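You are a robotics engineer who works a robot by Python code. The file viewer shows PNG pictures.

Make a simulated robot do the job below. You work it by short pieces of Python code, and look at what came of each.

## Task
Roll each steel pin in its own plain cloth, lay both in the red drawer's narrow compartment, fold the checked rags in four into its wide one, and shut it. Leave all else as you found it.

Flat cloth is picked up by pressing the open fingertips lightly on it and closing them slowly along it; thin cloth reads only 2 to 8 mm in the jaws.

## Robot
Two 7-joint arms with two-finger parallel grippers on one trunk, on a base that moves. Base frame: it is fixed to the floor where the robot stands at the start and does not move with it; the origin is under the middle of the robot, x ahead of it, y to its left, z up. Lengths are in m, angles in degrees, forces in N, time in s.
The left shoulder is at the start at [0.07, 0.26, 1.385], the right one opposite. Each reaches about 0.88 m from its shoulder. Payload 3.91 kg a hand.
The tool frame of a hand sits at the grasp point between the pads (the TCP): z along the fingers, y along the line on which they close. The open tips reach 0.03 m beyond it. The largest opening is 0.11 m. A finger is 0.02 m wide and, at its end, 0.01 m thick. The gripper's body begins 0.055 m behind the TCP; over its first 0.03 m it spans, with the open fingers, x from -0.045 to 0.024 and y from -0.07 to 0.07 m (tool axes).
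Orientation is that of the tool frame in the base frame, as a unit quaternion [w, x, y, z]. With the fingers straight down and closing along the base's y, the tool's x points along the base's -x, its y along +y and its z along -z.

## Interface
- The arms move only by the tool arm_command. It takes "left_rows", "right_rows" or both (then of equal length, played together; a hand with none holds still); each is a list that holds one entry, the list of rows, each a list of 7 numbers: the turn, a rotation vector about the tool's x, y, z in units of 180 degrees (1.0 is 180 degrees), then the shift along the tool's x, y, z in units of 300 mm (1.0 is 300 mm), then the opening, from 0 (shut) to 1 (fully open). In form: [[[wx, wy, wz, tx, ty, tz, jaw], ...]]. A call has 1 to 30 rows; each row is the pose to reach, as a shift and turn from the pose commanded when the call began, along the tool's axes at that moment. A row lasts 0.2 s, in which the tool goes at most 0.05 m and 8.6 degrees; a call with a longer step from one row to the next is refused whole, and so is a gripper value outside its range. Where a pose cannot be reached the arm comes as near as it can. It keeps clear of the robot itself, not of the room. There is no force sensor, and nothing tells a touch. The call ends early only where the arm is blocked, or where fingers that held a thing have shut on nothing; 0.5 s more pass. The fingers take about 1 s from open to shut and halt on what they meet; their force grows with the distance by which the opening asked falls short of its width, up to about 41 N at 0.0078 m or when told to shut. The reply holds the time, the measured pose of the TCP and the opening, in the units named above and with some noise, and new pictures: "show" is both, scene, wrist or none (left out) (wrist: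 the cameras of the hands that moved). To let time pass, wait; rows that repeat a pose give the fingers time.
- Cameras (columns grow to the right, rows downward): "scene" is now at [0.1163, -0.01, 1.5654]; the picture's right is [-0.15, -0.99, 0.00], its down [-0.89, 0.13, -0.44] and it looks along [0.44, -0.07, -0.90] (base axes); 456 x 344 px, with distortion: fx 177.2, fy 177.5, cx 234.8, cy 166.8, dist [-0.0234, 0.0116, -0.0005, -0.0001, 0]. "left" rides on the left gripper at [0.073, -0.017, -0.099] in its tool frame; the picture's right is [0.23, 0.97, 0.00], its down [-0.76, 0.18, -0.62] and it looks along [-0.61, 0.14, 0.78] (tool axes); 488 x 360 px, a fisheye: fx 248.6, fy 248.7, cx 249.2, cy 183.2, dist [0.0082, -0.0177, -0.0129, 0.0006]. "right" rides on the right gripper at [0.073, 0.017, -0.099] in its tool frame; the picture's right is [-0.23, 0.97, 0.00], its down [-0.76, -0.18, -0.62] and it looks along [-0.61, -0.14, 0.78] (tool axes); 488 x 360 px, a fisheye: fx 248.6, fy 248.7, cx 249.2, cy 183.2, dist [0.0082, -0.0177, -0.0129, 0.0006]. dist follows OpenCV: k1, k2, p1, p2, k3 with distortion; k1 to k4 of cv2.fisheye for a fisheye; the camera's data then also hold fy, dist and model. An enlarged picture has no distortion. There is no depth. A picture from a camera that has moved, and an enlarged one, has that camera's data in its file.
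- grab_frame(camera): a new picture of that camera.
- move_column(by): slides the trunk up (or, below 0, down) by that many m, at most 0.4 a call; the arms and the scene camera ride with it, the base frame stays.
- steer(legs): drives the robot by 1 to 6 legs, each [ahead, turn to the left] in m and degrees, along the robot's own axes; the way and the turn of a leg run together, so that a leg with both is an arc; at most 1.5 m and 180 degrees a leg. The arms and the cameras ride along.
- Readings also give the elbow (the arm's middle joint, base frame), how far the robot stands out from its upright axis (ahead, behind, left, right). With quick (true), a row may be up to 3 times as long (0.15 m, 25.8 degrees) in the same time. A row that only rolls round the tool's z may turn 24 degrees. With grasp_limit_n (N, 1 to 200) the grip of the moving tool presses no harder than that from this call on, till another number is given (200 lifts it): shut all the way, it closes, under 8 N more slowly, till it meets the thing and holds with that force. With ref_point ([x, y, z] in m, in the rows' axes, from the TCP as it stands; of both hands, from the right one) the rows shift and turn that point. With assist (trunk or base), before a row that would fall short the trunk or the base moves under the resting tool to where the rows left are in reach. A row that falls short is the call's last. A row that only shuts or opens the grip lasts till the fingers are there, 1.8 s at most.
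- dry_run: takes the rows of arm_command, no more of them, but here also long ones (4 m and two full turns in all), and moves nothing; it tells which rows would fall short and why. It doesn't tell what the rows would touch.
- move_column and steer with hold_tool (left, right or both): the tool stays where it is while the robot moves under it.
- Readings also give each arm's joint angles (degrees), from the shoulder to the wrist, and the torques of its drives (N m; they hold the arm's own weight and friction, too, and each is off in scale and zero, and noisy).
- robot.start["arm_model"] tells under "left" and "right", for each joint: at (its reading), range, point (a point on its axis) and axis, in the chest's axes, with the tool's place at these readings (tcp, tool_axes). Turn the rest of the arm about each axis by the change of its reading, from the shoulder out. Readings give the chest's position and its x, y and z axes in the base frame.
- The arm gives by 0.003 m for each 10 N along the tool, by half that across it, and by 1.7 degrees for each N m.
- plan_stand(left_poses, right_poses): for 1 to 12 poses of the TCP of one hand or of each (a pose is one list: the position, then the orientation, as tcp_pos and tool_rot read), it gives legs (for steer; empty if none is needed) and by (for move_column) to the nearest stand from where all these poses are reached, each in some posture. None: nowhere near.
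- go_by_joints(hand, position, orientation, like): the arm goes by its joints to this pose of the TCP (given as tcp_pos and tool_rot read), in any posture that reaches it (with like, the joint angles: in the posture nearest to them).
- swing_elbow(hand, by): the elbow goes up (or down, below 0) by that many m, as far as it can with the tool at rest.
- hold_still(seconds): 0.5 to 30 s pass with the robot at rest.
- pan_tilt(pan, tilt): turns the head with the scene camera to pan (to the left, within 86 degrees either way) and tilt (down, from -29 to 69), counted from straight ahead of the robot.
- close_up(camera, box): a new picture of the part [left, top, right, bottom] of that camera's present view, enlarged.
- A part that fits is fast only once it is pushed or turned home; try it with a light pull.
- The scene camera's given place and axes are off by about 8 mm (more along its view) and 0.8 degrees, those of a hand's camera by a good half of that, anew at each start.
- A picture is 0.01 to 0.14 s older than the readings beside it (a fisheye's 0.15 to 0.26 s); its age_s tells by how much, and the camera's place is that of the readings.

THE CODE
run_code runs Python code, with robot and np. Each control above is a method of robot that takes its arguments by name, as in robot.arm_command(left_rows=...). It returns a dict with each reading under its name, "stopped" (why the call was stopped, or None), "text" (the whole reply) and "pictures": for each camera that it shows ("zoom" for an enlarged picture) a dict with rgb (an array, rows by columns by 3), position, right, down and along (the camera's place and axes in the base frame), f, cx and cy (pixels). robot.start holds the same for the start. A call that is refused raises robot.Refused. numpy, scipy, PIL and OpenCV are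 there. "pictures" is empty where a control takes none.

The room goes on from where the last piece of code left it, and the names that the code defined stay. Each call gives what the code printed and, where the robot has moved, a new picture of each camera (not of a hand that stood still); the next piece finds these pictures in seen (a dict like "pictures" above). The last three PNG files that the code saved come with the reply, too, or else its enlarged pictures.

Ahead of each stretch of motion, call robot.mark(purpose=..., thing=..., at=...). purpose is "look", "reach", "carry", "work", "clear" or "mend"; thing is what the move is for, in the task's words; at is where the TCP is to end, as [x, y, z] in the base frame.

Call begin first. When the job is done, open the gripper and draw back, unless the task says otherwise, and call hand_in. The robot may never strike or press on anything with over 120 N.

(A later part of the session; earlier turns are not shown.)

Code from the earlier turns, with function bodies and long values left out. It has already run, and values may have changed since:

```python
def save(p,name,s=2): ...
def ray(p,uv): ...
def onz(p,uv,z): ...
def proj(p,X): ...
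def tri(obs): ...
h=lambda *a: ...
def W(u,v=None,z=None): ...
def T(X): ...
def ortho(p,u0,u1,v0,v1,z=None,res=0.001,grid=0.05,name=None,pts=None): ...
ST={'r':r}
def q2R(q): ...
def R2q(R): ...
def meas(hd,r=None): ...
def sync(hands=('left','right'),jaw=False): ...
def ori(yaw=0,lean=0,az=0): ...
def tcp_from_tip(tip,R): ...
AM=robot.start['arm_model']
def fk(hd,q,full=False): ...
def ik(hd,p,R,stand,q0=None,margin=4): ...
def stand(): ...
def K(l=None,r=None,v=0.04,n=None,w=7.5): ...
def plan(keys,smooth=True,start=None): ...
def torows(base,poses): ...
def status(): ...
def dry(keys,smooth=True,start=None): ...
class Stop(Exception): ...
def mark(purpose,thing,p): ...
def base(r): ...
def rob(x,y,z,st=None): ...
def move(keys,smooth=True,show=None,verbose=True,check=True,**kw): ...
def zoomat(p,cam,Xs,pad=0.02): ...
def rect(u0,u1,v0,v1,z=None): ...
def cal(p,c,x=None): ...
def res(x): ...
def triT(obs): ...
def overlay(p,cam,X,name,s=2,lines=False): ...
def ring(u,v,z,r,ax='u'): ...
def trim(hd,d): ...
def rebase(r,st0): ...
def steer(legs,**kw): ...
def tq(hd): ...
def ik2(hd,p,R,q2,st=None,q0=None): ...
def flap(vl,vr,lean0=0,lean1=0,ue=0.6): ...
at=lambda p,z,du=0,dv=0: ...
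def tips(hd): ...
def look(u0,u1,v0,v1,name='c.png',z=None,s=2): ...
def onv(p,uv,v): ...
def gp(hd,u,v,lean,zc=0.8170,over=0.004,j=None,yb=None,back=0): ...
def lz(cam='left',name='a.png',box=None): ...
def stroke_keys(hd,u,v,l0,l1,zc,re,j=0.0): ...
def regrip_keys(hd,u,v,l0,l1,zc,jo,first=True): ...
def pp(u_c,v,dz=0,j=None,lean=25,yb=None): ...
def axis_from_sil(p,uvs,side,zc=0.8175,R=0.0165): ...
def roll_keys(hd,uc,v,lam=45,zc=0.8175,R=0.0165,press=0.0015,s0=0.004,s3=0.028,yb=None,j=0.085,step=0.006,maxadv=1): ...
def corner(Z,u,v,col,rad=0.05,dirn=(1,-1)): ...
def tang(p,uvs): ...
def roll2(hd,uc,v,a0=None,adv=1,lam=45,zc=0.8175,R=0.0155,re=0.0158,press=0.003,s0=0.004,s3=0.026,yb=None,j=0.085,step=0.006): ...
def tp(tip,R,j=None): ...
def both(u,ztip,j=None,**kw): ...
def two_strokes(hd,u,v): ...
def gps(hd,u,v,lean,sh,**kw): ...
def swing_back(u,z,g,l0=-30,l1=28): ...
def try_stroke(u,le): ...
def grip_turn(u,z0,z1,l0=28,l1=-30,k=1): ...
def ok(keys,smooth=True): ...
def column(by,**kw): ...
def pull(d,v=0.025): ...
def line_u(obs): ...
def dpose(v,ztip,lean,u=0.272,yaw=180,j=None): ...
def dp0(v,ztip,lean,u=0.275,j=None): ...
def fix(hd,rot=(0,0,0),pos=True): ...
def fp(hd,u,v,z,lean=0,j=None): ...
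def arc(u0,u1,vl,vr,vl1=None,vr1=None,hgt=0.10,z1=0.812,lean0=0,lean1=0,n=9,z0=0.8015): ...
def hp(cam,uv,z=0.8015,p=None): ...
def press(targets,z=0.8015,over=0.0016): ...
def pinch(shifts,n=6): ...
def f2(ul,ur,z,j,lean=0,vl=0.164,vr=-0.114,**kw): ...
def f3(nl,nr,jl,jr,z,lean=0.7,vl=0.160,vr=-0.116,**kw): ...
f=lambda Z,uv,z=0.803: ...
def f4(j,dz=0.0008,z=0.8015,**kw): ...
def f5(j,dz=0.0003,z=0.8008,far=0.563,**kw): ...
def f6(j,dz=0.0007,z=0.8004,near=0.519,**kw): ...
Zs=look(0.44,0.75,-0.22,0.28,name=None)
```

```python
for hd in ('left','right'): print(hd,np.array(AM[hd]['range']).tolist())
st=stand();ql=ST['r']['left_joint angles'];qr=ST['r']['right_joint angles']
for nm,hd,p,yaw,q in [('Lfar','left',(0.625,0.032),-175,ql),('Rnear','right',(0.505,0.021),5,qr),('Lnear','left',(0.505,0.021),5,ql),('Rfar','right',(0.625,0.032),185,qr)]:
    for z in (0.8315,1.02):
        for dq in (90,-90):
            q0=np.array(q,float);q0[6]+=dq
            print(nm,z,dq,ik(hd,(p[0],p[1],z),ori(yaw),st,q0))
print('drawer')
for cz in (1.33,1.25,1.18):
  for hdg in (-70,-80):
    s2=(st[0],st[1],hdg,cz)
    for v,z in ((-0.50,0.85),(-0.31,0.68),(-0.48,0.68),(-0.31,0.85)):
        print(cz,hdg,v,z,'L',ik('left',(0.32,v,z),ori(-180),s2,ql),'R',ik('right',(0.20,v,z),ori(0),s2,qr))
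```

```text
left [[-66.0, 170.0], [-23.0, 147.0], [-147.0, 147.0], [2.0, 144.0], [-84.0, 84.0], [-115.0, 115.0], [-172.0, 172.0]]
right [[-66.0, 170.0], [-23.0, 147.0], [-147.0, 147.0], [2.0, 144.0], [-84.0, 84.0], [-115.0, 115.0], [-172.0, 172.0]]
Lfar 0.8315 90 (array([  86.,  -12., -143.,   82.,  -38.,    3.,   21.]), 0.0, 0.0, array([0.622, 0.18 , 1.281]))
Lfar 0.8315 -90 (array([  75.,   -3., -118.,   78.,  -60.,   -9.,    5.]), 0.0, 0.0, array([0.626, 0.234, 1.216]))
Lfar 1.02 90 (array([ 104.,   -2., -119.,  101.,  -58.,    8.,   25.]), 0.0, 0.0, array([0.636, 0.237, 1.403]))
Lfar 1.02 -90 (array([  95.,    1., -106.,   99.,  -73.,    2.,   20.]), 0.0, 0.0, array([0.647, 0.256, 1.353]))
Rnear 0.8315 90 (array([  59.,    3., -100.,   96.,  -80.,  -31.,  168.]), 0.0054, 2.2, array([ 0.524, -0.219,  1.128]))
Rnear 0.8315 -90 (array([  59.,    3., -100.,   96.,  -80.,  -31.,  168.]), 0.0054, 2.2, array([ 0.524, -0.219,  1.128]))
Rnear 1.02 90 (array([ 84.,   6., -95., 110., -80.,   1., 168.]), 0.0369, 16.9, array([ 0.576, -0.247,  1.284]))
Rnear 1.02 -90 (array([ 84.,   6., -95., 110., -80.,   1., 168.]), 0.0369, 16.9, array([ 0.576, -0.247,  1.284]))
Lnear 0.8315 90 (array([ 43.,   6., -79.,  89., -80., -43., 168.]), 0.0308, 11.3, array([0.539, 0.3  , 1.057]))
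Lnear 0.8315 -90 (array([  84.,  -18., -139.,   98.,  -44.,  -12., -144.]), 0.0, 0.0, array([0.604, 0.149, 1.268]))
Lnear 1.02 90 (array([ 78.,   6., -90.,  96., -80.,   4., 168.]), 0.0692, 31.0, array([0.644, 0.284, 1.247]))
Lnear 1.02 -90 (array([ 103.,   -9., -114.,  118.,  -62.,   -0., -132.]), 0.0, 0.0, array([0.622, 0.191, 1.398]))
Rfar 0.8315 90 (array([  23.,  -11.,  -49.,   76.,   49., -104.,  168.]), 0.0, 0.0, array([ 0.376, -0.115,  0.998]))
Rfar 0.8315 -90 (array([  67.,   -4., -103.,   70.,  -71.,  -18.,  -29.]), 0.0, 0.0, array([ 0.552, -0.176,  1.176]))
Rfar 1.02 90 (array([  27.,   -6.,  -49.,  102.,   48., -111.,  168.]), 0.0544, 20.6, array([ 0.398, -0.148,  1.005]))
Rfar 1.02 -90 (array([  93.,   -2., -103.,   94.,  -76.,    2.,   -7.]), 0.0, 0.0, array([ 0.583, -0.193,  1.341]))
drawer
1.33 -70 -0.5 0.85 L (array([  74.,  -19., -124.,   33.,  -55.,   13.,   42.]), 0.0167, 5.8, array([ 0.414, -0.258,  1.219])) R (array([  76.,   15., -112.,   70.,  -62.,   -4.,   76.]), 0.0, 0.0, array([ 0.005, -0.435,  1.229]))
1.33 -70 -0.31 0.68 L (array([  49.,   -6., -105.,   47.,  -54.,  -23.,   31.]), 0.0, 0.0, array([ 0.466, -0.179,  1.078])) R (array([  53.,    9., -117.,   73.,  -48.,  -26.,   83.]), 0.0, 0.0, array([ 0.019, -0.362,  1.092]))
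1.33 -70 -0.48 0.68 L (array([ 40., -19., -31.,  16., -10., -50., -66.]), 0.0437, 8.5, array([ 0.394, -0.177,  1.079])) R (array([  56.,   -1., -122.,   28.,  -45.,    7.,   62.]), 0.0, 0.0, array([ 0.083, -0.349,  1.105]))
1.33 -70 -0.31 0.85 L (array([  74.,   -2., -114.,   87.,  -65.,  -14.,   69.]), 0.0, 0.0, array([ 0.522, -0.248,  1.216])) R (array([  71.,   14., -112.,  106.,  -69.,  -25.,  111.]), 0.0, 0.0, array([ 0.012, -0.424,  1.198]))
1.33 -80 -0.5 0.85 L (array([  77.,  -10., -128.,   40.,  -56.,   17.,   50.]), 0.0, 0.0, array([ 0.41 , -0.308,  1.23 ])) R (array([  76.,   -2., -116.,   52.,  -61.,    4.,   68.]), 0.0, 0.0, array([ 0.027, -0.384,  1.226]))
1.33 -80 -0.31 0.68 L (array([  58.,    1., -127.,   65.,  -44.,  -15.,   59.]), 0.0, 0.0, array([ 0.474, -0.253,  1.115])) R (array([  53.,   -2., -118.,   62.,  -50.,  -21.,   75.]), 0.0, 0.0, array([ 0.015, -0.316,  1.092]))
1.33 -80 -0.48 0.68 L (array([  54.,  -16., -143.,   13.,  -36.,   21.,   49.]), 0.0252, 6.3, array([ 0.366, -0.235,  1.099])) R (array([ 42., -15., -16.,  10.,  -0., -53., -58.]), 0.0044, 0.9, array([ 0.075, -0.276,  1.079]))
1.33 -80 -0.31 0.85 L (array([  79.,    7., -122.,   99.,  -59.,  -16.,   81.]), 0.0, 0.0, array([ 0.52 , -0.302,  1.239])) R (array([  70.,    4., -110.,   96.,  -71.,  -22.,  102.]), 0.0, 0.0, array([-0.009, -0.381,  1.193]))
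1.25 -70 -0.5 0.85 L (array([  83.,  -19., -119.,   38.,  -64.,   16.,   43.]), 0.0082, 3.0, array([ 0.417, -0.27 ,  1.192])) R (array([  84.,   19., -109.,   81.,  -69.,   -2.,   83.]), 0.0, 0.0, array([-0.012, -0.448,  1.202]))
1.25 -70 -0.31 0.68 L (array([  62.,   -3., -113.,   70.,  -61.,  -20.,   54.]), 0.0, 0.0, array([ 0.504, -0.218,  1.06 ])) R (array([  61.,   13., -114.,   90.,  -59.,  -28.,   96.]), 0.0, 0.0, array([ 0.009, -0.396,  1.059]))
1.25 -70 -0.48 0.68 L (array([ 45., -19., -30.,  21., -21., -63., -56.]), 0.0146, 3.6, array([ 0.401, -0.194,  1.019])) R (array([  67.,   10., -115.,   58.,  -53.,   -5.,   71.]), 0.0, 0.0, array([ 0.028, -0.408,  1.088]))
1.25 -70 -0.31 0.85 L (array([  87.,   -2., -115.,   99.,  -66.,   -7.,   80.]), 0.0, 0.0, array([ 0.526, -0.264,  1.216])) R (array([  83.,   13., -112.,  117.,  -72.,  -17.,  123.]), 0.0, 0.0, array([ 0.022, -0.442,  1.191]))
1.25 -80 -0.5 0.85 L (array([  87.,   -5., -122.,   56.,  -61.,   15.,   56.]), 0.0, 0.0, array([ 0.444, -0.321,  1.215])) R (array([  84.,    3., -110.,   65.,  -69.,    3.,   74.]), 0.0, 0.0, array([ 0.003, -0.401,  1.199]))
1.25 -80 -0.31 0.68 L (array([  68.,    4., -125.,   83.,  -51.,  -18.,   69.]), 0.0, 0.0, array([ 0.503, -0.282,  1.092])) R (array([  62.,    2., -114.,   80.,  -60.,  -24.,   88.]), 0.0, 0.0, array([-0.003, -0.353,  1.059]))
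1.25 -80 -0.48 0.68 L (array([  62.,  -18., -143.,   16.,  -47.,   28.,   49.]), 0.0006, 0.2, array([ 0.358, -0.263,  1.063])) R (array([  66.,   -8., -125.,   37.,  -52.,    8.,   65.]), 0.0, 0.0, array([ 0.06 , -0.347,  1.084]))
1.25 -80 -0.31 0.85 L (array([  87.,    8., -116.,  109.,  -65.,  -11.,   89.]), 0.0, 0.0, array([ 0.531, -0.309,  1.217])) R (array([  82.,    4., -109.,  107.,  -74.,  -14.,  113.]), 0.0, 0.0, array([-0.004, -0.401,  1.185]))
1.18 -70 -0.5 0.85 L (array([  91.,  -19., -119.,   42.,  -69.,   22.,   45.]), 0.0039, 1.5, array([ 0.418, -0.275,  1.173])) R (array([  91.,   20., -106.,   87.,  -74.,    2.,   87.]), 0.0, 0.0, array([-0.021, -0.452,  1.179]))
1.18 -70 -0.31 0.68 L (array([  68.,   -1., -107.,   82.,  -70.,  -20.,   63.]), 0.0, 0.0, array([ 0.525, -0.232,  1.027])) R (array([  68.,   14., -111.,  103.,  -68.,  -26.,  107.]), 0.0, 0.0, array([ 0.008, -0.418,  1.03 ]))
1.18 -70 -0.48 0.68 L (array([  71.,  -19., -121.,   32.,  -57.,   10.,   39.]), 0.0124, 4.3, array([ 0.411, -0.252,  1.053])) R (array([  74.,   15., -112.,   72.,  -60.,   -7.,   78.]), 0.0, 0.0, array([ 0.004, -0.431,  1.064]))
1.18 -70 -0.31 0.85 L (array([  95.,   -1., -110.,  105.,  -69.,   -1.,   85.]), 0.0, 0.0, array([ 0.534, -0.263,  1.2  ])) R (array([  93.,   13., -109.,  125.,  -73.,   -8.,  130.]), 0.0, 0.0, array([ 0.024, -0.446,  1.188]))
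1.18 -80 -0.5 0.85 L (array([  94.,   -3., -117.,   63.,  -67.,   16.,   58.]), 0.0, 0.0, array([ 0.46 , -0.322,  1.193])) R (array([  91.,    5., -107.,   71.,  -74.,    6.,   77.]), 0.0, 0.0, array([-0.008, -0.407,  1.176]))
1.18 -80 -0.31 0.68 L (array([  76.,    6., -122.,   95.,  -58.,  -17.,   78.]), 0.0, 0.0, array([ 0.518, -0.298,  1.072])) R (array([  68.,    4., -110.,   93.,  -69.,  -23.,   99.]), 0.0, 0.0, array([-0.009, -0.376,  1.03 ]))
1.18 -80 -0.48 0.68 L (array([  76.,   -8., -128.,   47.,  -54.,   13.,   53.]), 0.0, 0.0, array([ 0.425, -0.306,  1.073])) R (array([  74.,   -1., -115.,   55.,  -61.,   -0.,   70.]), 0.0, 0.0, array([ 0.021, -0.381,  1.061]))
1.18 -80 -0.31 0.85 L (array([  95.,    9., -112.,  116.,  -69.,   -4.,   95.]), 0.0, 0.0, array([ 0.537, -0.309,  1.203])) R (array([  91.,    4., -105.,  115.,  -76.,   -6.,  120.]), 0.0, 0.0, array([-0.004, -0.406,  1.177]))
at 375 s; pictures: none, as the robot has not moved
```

```python
q0r=np.array(qr,float);q0r[6]=150;q0l=np.array(ql,float);q0l[6]=10
for cz in (1.33,1.42):
  for hdg in (-8,-20):
    s2=(st[0],st[1],hdg,cz)
    for yw in (5,15):
        print(cz,hdg,yw,'R',ik('right',(0.505,0.021,0.8315),ori(yw),s2,q0r)[:3],'L',ik('left',(0.625,0.032,0.8315),ori(-175),s2,q0l)[:3])
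print('lifted, pair turned')
for cz in (1.33,1.42):
  for a in (20,35,50,70):
    s2=(st[0],st[1],-8,cz);c=np.array([0.565,0.026]);d=0.06*np.array([np.cos(np.radians(a)),np.sin(np.radians(a))])
    for z in (0.93,1.02):
        print(cz,a,z,'R',ik('right',(*(c-d),z),ori(a),s2,q0r)[:3],'L',ik('left',(*(c+d),z),ori(a-180),s2,q0l)[:3])
```

```text
1.33 -8 5 R (array([  59.,    3., -100.,   95.,  -80.,  -31.,  168.]), 0.0049, 2.0) L (array([  75.,   -3., -118.,   78.,  -61.,  -10.,    5.]), 0.0, 0.0)
1.33 -8 15 R (array([  69.,   -2., -116.,   98.,  -68.,  -24.,  168.]), 0.0, 0.0) L (array([  75.,   -3., -118.,   78.,  -61.,  -10.,    5.]), 0.0, 0.0)
1.33 -20 5 R (array([  68.,  -13., -115.,   87.,  -69.,  -21.,  166.]), 0.0, 0.0) L (array([  75.,   12., -117.,   92.,  -60.,  -16.,   14.]), 0.0, 0.0)
1.33 -20 15 R (array([  68.,  -13., -115.,   87.,  -69.,  -20.,  156.]), 0.0, 0.0) L (array([  75.,   12., -117.,   92.,  -60.,  -16.,   14.]), 0.0, 0.0)
1.42 -8 5 R (array([  58.,   -2., -118.,   82.,  -59.,  -28.,  161.]), 0.0, 0.0) L (array([  61.,   -5., -115.,   58.,  -57.,  -13.,  -11.]), 0.0, 0.0)
1.42 -8 15 R (array([  59.,   -3., -120.,   82.,  -58.,  -27.,  153.]), 0.0, 0.0) L (array([  61.,   -5., -115.,   58.,  -57.,  -13.,  -11.]), 0.0, 0.0)
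1.42 -20 5 R (array([  58.,  -14., -120.,   70.,  -60.,  -23.,  151.]), 0.0, 0.0) L (array([  65.,    8., -122.,   75.,  -50.,  -15.,    4.]), 0.0, 0.0)
1.42 -20 15 R (array([  59.,  -14., -122.,   70.,  -58.,  -21.,  142.]), 0.0, 0.0) L (array([  65.,    8., -122.,   75.,  -50.,  -15.,    4.]), 0.0, 0.0)
lifted, pair turned
1.33 20 0.93 R (array([  76.,    3., -103.,  111.,  -80.,  -17.,  168.]), 0.0067, 3.1) L (array([  84.,    2., -110.,   94.,  -70.,   -7.,   29.]), 0.0, 0.0)
1.33 20 1.02 R (array([ 87.,   5., -98., 117., -80.,  -2., 168.]), 0.0176, 8.0) L (array([  94.,    4., -105.,  102.,  -74.,    1.,   36.]), 0.0, 0.0)
1.33 35 0.93 R (array([  83.,    2., -113.,  114.,  -72.,  -15.,  159.]), 0.0, 0.0) L (array([  83.,    5., -109.,   97.,  -72.,   -9.,   45.]), 0.0, 0.0)
1.33 35 1.02 R (array([  95.,    2., -106.,  123.,  -74.,   -5.,  167.]), 0.0, 0.0) L (array([  94.,    6., -105.,  106.,  -75.,   -0.,   52.]), 0.0, 0.0)
1.33 50 0.93 R (array([  84.,    3., -114.,  114.,  -70.,  -15.,  141.]), 0.0, 0.0) L (array([  82.,    6., -108.,  101.,  -73.,  -11.,   62.]), 0.0, 0.0)
1.33 50 1.02 R (array([  96.,    4., -107.,  122.,  -73.,   -4.,  149.]), 0.0, 0.0) L (array([  94.,    7., -104.,  110.,  -76.,   -1.,   70.]), 0.0, 0.0)
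1.33 70 0.93 R (array([  85.,    5., -114.,  111.,  -69.,  -13.,  117.]), 0.0, 0.0) L (array([  81.,    7., -108.,  106.,  -74.,  -13.,   86.]), 0.0, 0.0)
1.33 70 1.02 R (array([  96.,    6., -108.,  120.,  -72.,   -3.,  124.]), 0.0, 0.0) L (array([  94.,    8., -105.,  115.,  -76.,   -3.,   94.]), 0.0, 0.0)
1.42 20 0.93 R (array([  69.,    1., -114.,  101.,  -70.,  -25.,  162.]), 0.0, 0.0) L (array([  74.,    1., -115.,   82.,  -63.,  -12.,   20.]), 0.0, 0.0)
1.42 20 1.02 R (array([  76.,    3., -103.,  111.,  -80.,  -17.,  168.]), 0.0067, 3.1) L (array([  84.,    2., -110.,   94.,  -70.,   -7.,   29.]), 0.0, 0.0)
1.42 35 0.93 R (array([  73.,    1., -118.,  102.,  -65.,  -23.,  146.]), 0.0, 0.0) L (array([  73.,    3., -112.,   85.,  -66.,  -15.,   35.]), 0.0, 0.0)
1.42 35 1.02 R (array([  83.,    2., -113.,  114.,  -72.,  -15.,  159.]), 0.0, 0.0) L (array([  83.,    5., -109.,   97.,  -72.,   -9.,   45.]), 0.0, 0.0)
1.42 50 0.93 R (array([  72.,    4., -116.,  101.,  -67.,  -23.,  128.]), 0.0, 0.0) L (array([  71.,    5., -110.,   89.,  -67.,  -18.,   51.]), 0.0, 0.0)
1.42 50 1.02 R (array([  84.,    3., -114.,  114.,  -70.,  -15.,  141.]), 0.0, 0.0) L (array([  82.,    6., -108.,  101.,  -73.,  -11.,   62.]), 0.0, 0.0)
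1.42 70 0.93 R (array([  76.,    3., -121.,   99.,  -60.,  -19.,  107.]), 0.0, 0.0) L (array([  69.,    7., -108.,   93.,  -70.,  -21.,   73.]), 0.0, 0.0)
1.42 70 1.02 R (array([  85.,    5., -114.,  111.,  -69.,  -13.,  116.]), 0.0, 0.0) L (array([  81.,    7., -108.,  106.,  -74.,  -13.,   86.]), 0.0, 0.0)
at 375 s; pictures: none, as the robot has not moved
```

```python
def Rz2(a): a=np.radians(a);return np.array([[np.cos(a),-np.sin(a)],[np.sin(a),np.cos(a)]])
cl=np.array([0.547,0.157]);cr=np.array([0.572,-0.114])
def turnk(a,z,**kw):
    r_=cl+Rz2(a)@(cr-cl)
    return K(l=tp((*cl,z+0.0006),ori(-90+a),0.11),r=tp((*r_,z),ori(90+a),0.11),**kw)
mark('work','white checked rag',(*(cl+Rz2(30)@(cr-cl)),0.832))
ks=[turnk(0,0.804,n=1),turnk(0,0.8005,n=2),turnk(4,0.8005,n=2)]+[turnk(a,0.8005,n=1) for a in (8,12,16,20,24,27,29,30)]
move(ks,smooth=False)
move([turnk(30,0.815,n=1),turnk(30,0.86,n=2)],smooth=False)
Zs=look(0.44,0.85,-0.2,0.28,name=None);ortho(Zs,0.44,0.84,-0.18,0.28,z=0.803,res=0.0005,name='c.png');
```

```text
left: p[0.5466 0.1561 0.8334] err[-0.4 -0.9  2.3] 0.3deg gap 0.1097 q[72.2, 15.2, -118.6, 108.0, -62.6, -26.0, 128.6] el[0.63 0.35 1.2 ]
 right: p[ 0.7048 -0.0656  0.8322] err[ 0.7 -0.5  1.7] 0.5deg gap 0.1097 q[77.1, -0.3, -122.4, 61.7, -55.3, 2.8, 29.2] el[ 0.57 -0.21  1.23]
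 t 377.9 stand [ 0.1696  0.0812 -7.9048  1.3291]
 left: p[0.5471 0.1568 0.8902] err[ 0.1 -0.2 -0.4] 0.4deg gap 0.1097 q[78.3, 15.7, -115.4, 116.9, -68.7, -22.6, 137.5] el[0.64 0.35 1.24]
 right: p[ 0.7049 -0.0658  0.8893] err[ 0.7 -0.6 -0.7] 0.3deg gap 0.11 q[83.8, 2.3, -119.9, 71.3, -59.4, 3.2, 33.5] el[ 0.58 -0.23  1.27]
 t 379.2 stand [ 0.1711  0.0811 -7.9048  1.3289]
at 379 s; pictures: scene, right, left, c.png
```

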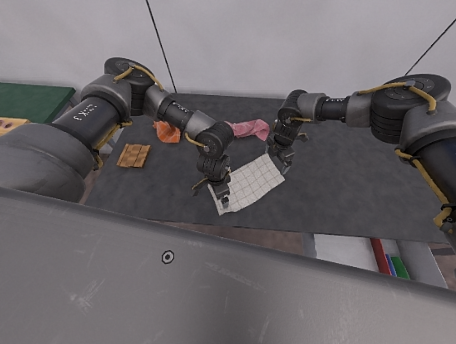

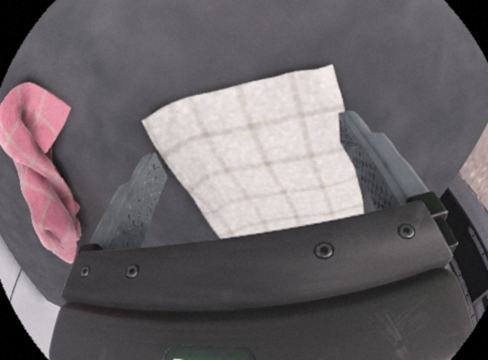

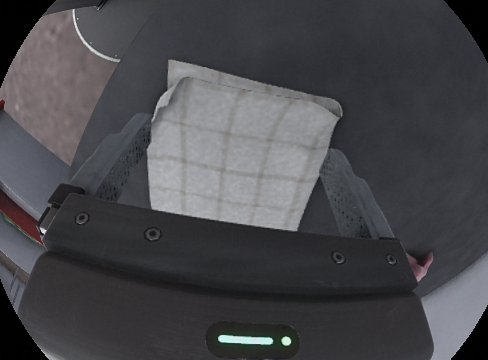

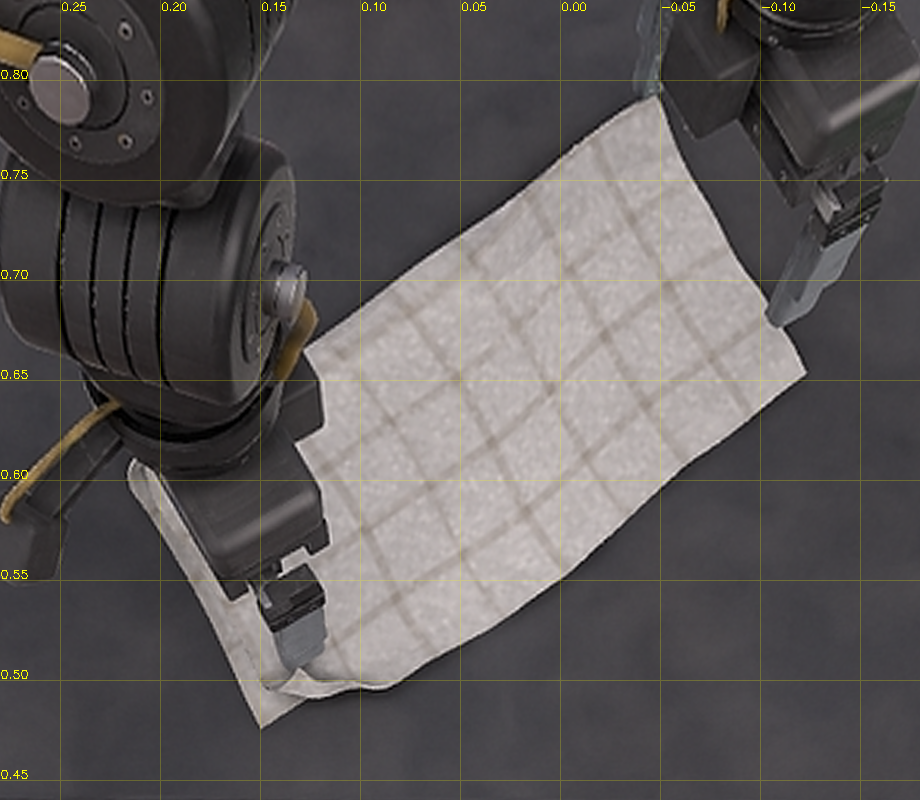

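```python
PN=np.array([0.580,0.0215]);PF=np.array([0.685,0.076]);YW=31
def pk(z,j=0.055,pn=None,pf=None,yw=None,**kw):
    pn=PN if pn is None else pn;pf=PF if pf is None else pf;yw=YW if yw is None else yw
    return K(l=tp((*pf,z),ori(yw-180),j),r=tp((*pn,z),ori(yw),j),**kw)
mark('reach','white checked rag',(*PN,0.832))
mid=K(l=tp((0.615,0.135,0.858),ori(-104),0.08),r=tp((0.645,-0.035,0.858),ori(76),0.08))
ks=[mid,pk(0.825)]
dry(ks)
```

```text
dry 12 : every row is in reach
at 379 s; pictures: scene
```

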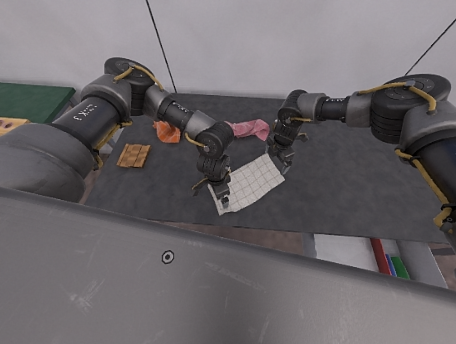

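```python
move(ks)
zl=lz('left','a.png',[130,20,370,230]);zr=lz('right','b.png',[130,20,370,230])
Zs=look(0.44,0.85,-0.2,0.28)
```

```text
left: p[0.6856 0.0761 0.8546] err[ 0.6  0.1 -0.4] 0.3deg gap 0.0546 q[73.6, 5.1, -107.3, 73.0, -67.6, -10.1, 17.4] el[0.63 0.28 1.21]
 right: p[0.58   0.0213 0.8541] err[-0.  -0.2 -0.9] 0.4deg gap 0.0549 q[71.7, -1.5, -109.1, 87.2, -70.7, -17.6, 139.7] el[ 0.56 -0.2   1.2 ]
 t 382.8 stand [ 0.1707  0.0812 -7.9048  1.3298]
at 383 s; pictures: scene, right, left, a.png, b.png, c.png
```

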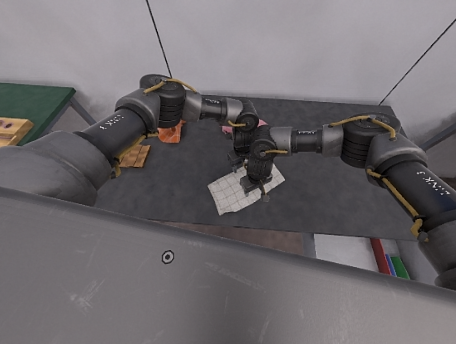

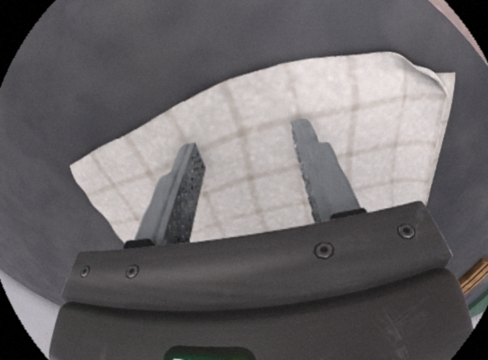

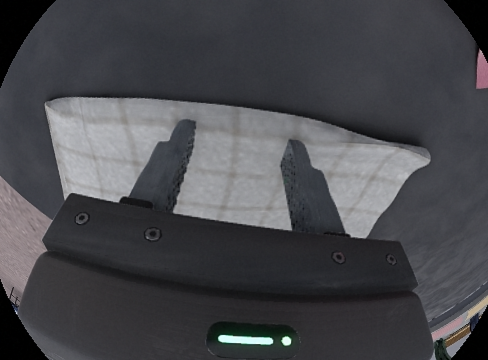

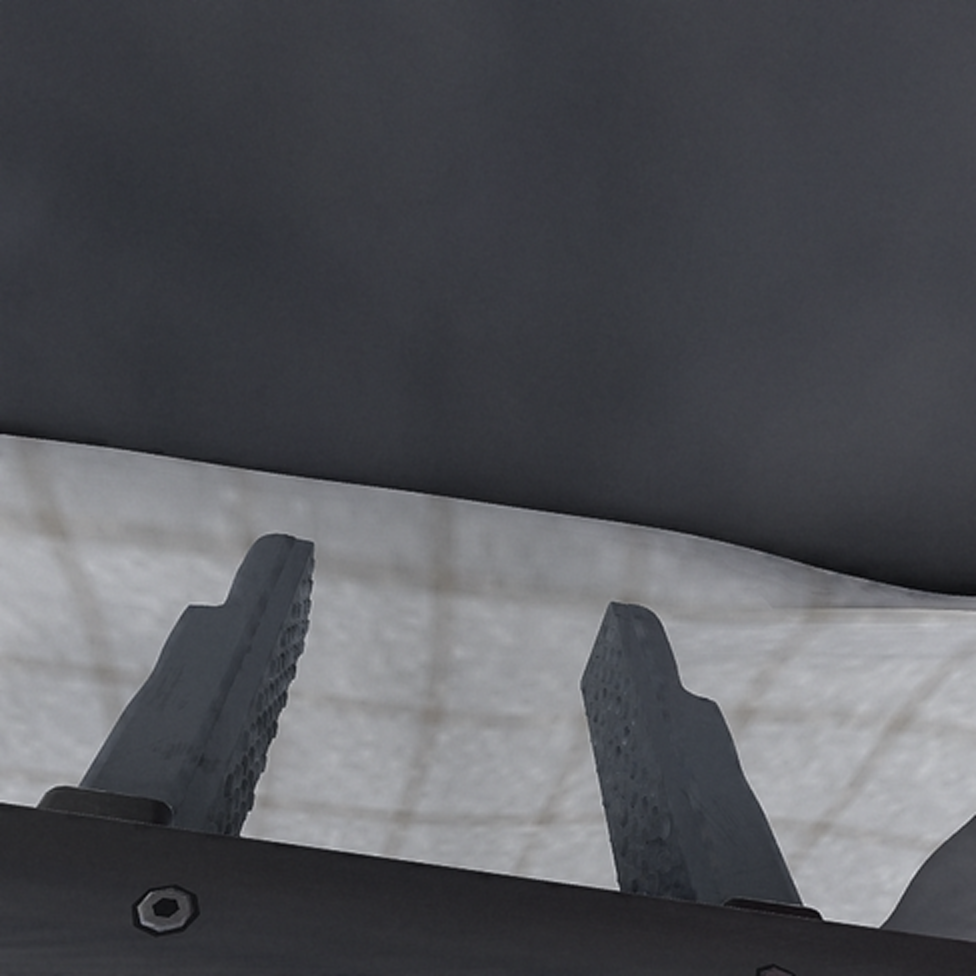

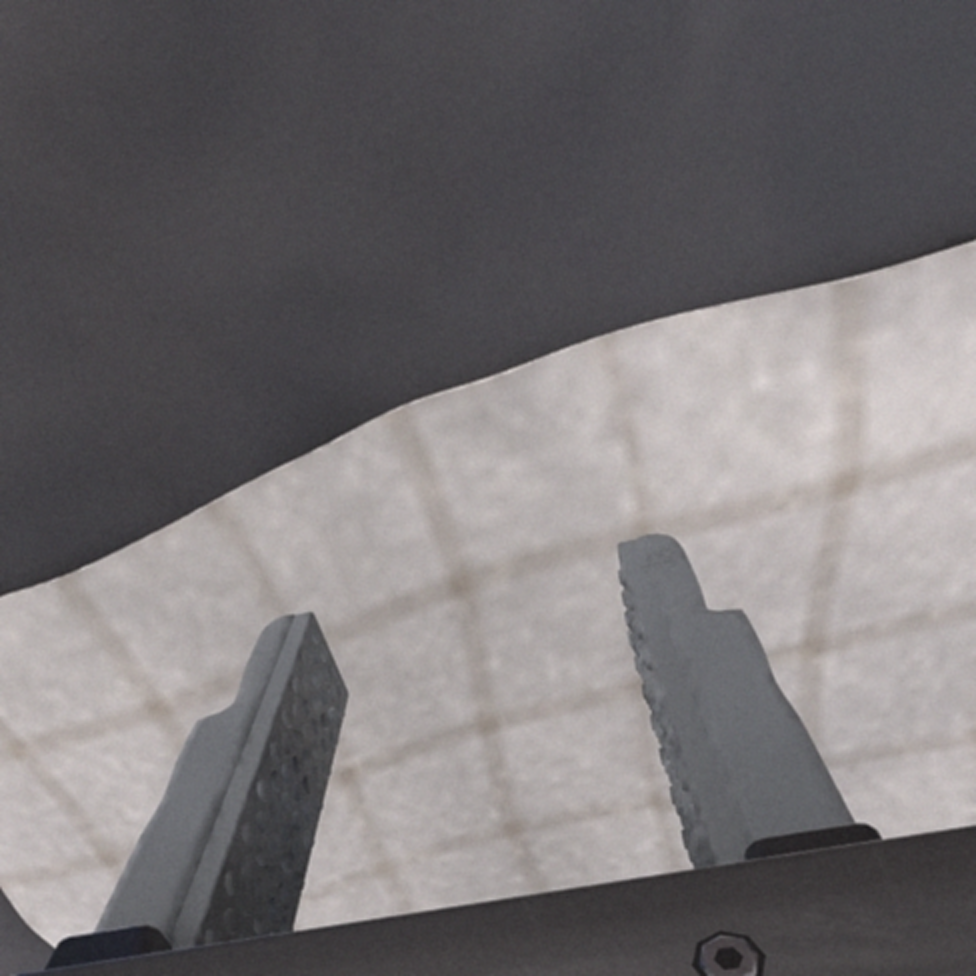

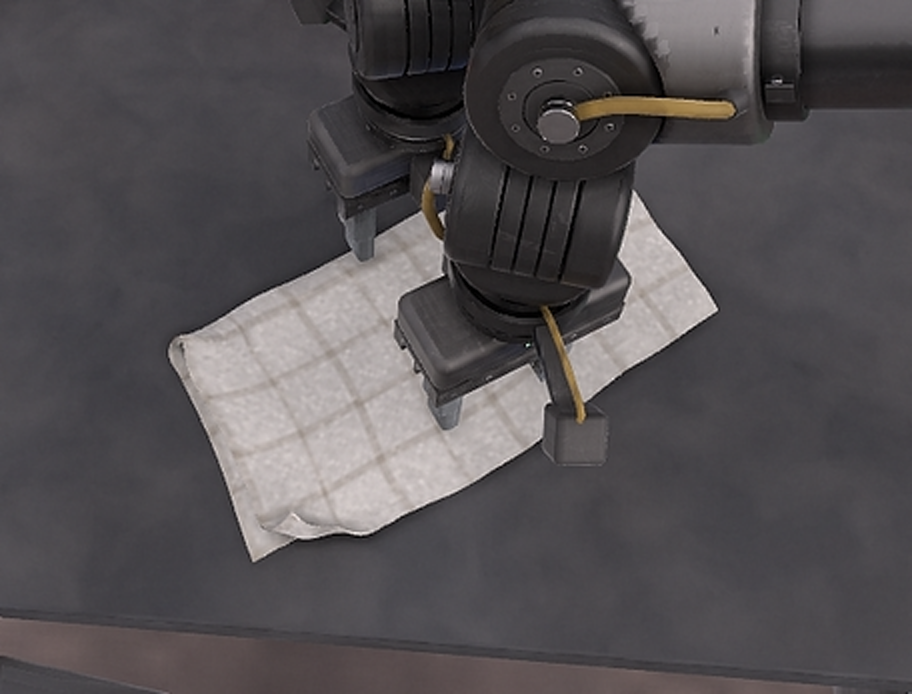

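```python
print('hem',f(zr,(410,403)),f(zr,(463,582)),'crease',f(zl,(440,497),0.805),f(zl,(425,715)))
press({'left':PF,'right':PN},z=0.8028,over=0.002)
pinch({'left':(0,0,0),'right':(0,0,0)},n=10)
zl=lz('left','a.png',[130,20,370,230]);zr=lz('right','b.png',[130,20,370,230])
Zs=look(0.44,0.85,-0.2,0.28)
```

```text
hem [[ 0.5524 -0.002   0.803 ]] [[0.5841 0.0177 0.803 ]] crease [[0.6944 0.0922 0.805 ]] [[0.6501 0.0578 0.803 ]]
give {'left': 1.6, 'right': 1.8}
gap {'left': 0.0093, 'right': 0.0034}
at 388 s; pictures: scene, right, left, a.png, b.png, c.png
```

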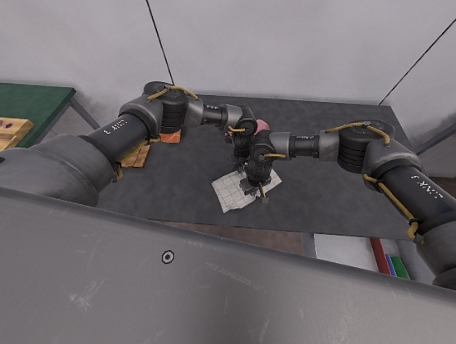

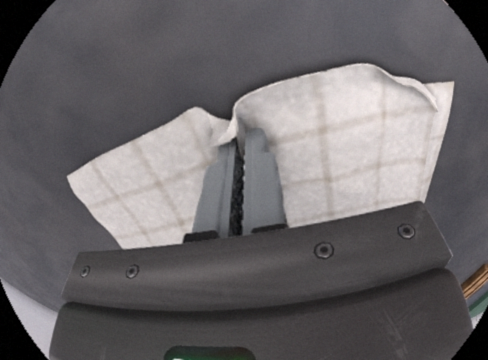

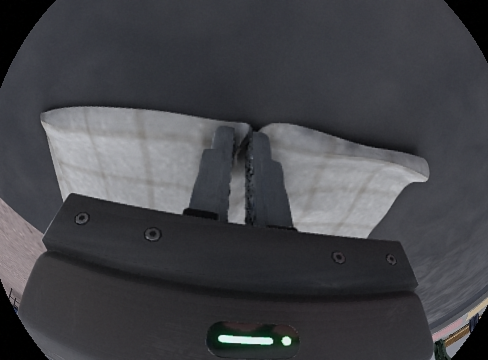

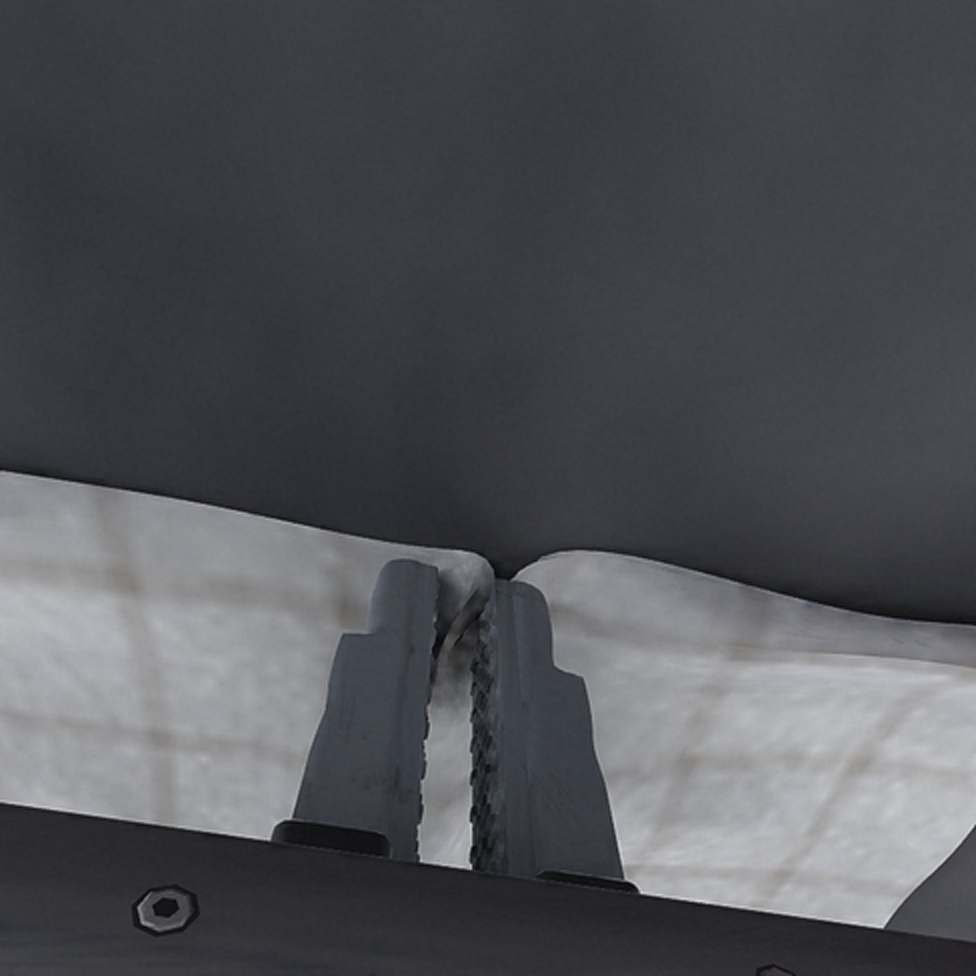

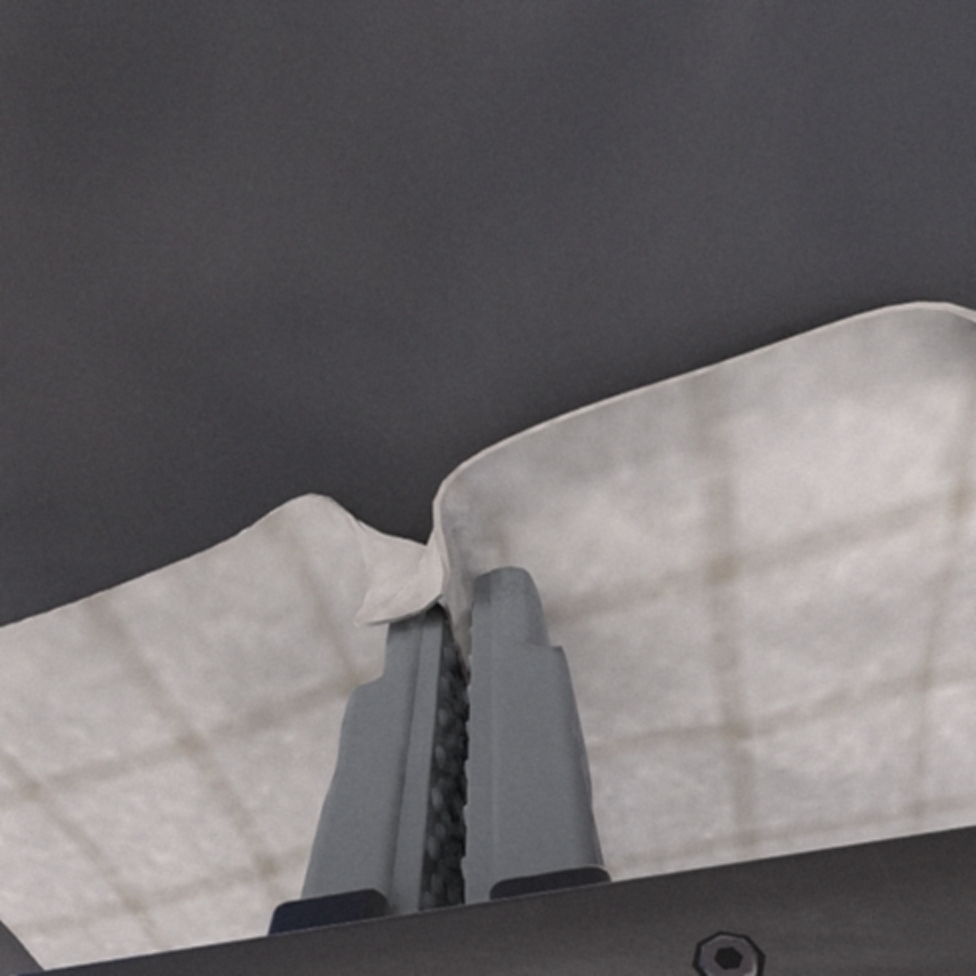

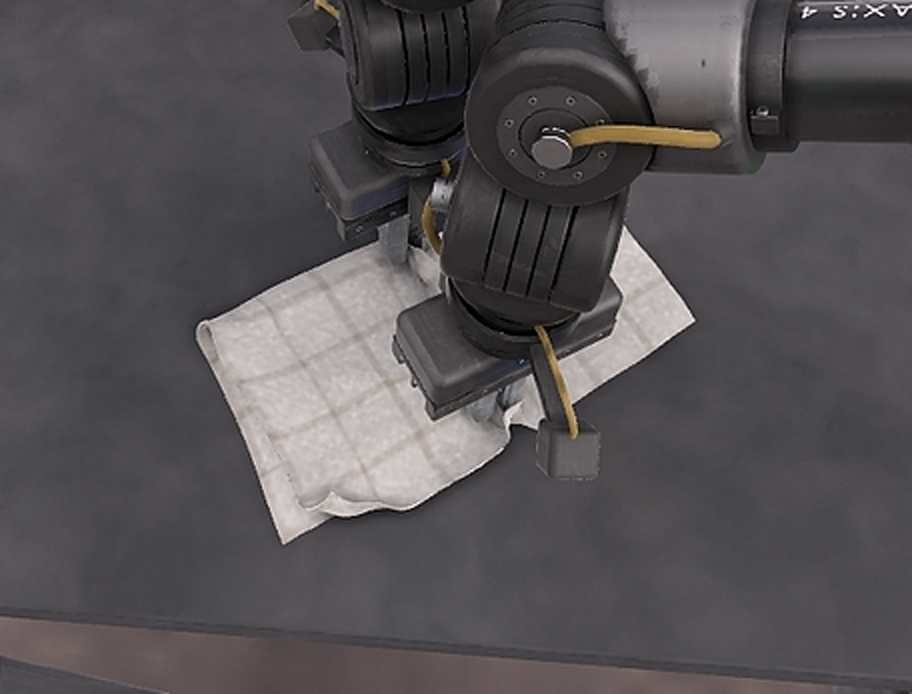

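```python
mark('work','white checked rag',(*PN,1.02))
move([pk(0.85,j=0,n=3),pk(0.90,j=0,n=2)])
zr=lz('right','b.png',[100,20,400,260])
Zs=look(0.44,0.85,-0.2,0.28)
```

```text
left: p[0.6843 0.0755 0.9297] err[-0.7 -0.5 -0.3] 0.4deg gap 0.0081 q[82.3, 7.3, -106.0, 84.0, -72.1, -5.8, 26.0] el[0.65 0.3  1.27]
 right: p[0.5805 0.021  0.9296] err[ 0.5 -0.5 -0.4] 0.4deg gap 0.0034 q[83.4, -1.5, -110.2, 98.3, -70.8, -9.6, 150.3] el[ 0.58 -0.2   1.28]
 t 389.6 stand [ 0.1703  0.0809 -7.9102  1.3296]
at 390 s; pictures: scene, right, left, b.png, c.png
```

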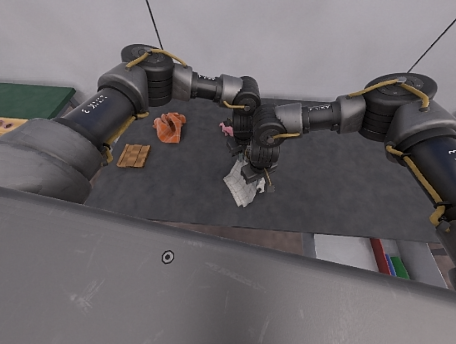

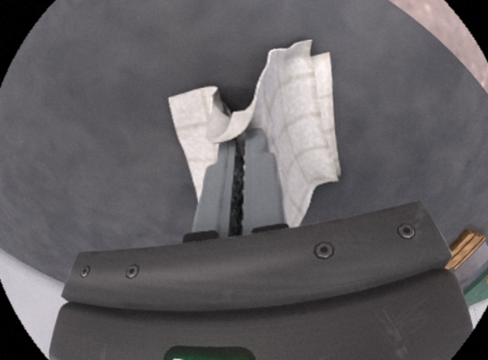

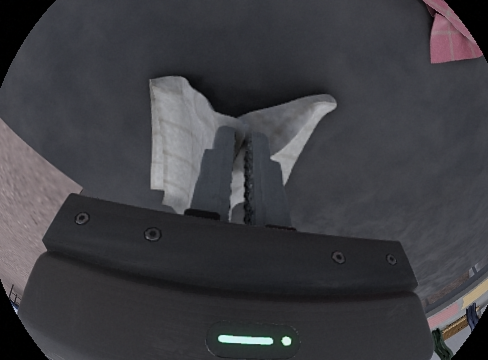

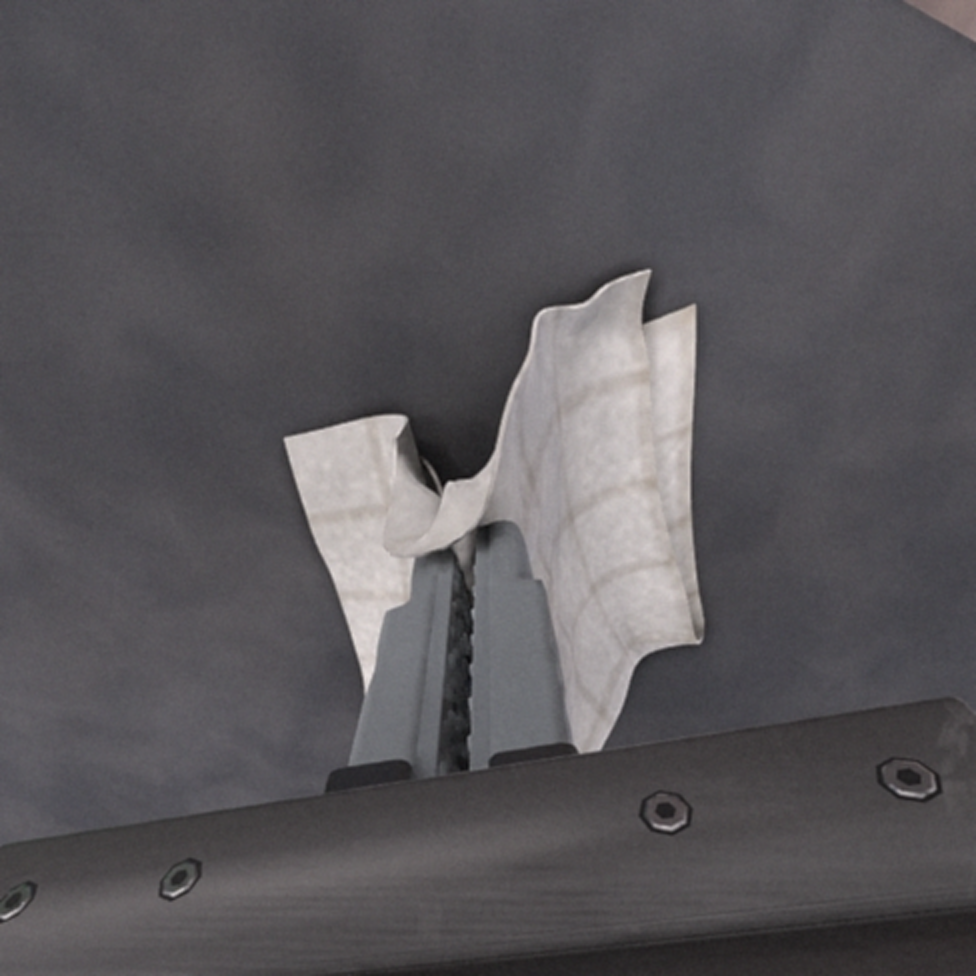

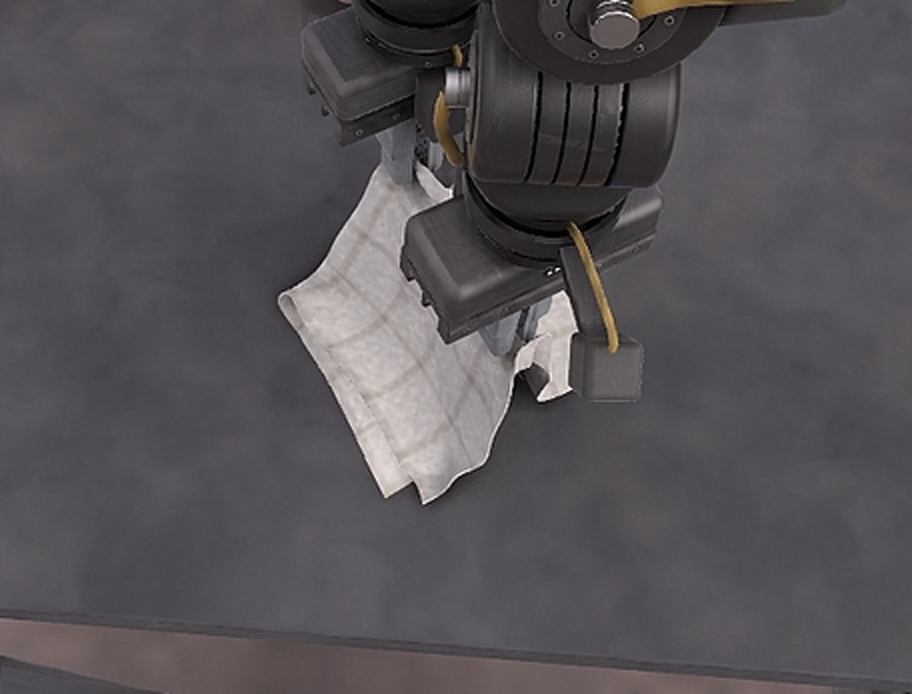

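```python
def pair(c,yw,z,sep=0.119,lean=0,j=0,**kw):
    """c: centre of the two tips; yw: direction from right hand to left hand; lean: tips towards yw-90"""
    d=sep/2*np.array([np.cos(np.radians(yw)),np.sin(np.radians(yw))]);c=np.array(c[:2],float)
    return K(l=tp((*(c+d),z),ori(yw-180,lean,yw-90),j),r=tp((*(c-d),z),ori(yw,lean,yw-90),j),**kw)
c1=rob(0.55,-0.005,0)
mark('carry','white checked rag',(0.20,-0.35,0.68))
ks=[pair((0.645,0.044),40,0.965),pair(c1,72,0.995)]
dry(ks)
for cz in (1.33,1.27,1.22):
    s2=(st[0],st[1],-80,cz)
    for v,z,le in ((-0.47,0.995,0),(-0.54,0.79,10),(-0.45,0.71,10),(-0.35,0.645,10),(-0.35,0.645,20)):
        k=pair((0.262,v),0,z,lean=le)
        print(cz,v,z,le,'L',ik('left',k['left'][0],k['left'][1],s2,ql)[:3],'R',ik('right',k['right'][0],k['right'][1],s2,qr)[:3])
```

```text
dry 7 : every row is in reach
1.33 -0.47 0.995 0 L (array([  97.,    2., -113.,   75.,  -70.,   12.,   64.]), 0.0, 0.0) R (array([  93.,    6., -104.,   81.,  -77.,    5.,   85.]), 0.0, 0.0)
1.33 -0.54 0.79 10 L (array([  68.,  -11., -113.,   25.,  -54.,    1.,   33.]), 0.0, 0.0) R (array([  73.,   -4., -119.,   46.,  -54.,   -4.,   66.]), 0.0, 0.0)
1.33 -0.45 0.71 10 L (array([  65.,   -3., -123.,   52.,  -44.,  -10.,   51.]), 0.0, 0.0) R (array([  62.,   -1., -116.,   55.,  -50.,  -19.,   69.]), 0.0, 0.0)
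1.33 -0.35 0.645 10 L (array([  58.,    0., -131.,   64.,  -36.,  -22.,   58.]), 0.0, 0.0) R (array([  50.,   -1., -113.,   60.,  -47.,  -33.,   68.]), 0.0, 0.0)
1.33 -0.35 0.645 20 L (array([  60.,   -2., -143.,   70.,  -25.,  -32.,   67.]), 0.0, 0.0) R (array([  47.,    1., -113.,   64.,  -41.,  -48.,   67.]), 0.0, 0.0)
1.27 -0.47 0.995 0 L (array([ 104.,    2., -113.,   78.,  -71.,   18.,   66.]), 0.0, 0.0) R (array([  99.,    7., -102.,   84.,  -80.,   10.,   87.]), 0.0, 0.0)
1.27 -0.54 0.79 10 L (array([  77.,   -5., -114.,   46.,  -58.,   -1.,   45.]), 0.0, 0.0) R (array([  79.,    0., -114.,   58.,  -60.,   -6.,   70.]), 0.0, 0.0)
1.27 -0.45 0.71 10 L (array([  76.,   -1., -130.,   67.,  -44.,   -8.,   64.]), 0.0, 0.0) R (array([  70.,    2., -115.,   68.,  -57.,  -20.,   78.]), 0.0, 0.0)
1.27 -0.35 0.645 10 L (array([  68.,    2., -133.,   78.,  -40.,  -23.,   68.]), 0.0, 0.0) R (array([  58.,    2., -113.,   74.,  -56.,  -35.,   81.]), 0.0, 0.0)
1.27 -0.35 0.645 20 L (array([  68.,    1., -139.,   84.,  -33.,  -37.,   72.]), 0.0, 0.0) R (array([  55.,    1., -115.,   78.,  -55.,  -48.,   84.]), 0.0, 0.0)
1.22 -0.47 0.995 0 L (array([ 109.,    2., -112.,   78.,  -73.,   23.,   66.]), 0.0, 0.0) R (array([ 106.,    7., -103.,   85.,  -80.,   17.,   88.]), 0.0, 0.0)
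1.22 -0.54 0.79 10 L (array([  85.,   -3., -117.,   56.,  -59.,    3.,   53.]), 0.0, 0.0) R (array([  84.,    3., -111.,   65.,  -65.,   -6.,   74.]), 0.0, 0.0)
1.22 -0.45 0.71 10 L (array([  78.,    3., -118.,   75.,  -54.,  -13.,   62.]), 0.0, 0.0) R (array([  75.,    4., -112.,   77.,  -63.,  -20.,   84.]), 0.0, 0.0)
1.22 -0.35 0.645 10 L (array([  73.,    4., -129.,   88.,  -46.,  -25.,   73.]), 0.0, 0.0) R (array([  64.,    3., -113.,   84.,  -63.,  -34.,   91.]), 0.0, 0.0)
1.22 -0.35 0.645 20 L (array([  72.,    4., -133.,   94.,  -42.,  -40.,   76.]), 0.0, 0.0) R (array([  63.,   -0., -117.,   87.,  -65.,  -46.,   99.]), 0.0, 0.0)
at 390 s; pictures: scene
```

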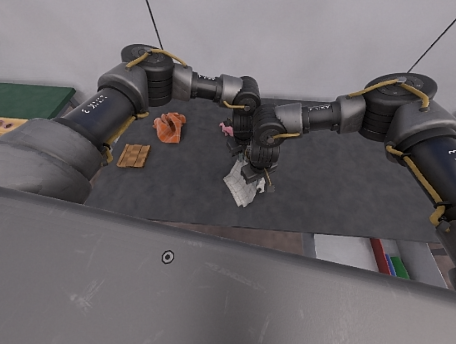

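```python
move(ks,verbose=False)
print(ST['r']['left_finger_gap'],ST['r']['right_finger_gap'])
r=steer([[0,-72]])
Zs=look(0.05,0.5,-0.75,-0.2,z=0.7)
zl=lz('left','a.png',[80,10,420,260]);zr=lz('right','b.png',[80,10,420,260])
```

```text
0.0081 0.0034
 left: p[ 0.3206 -0.4626  1.0243] err[-1.3 -0.9 -0.7] 0.4deg gap 0.0077 q[96.3, 3.1, -111.1, 77.8, -70.6, 10.5, 65.6] el[ 0.5  -0.32  1.36]
 right: p[ 0.2026 -0.4622  1.0243] err[-0.4 -0.8 -0.7] 0.1deg gap 0.0034 q[99.6, 4.7, -116.1, 86.2, -65.3, 11.3, 91.8] el[-0.01 -0.4   1.38]
 t 395.8 stand [  0.1722   0.0804 -80.0906   1.3293]
at 397 s; pictures: scene, right, left, c.png, a.png, b.png
```

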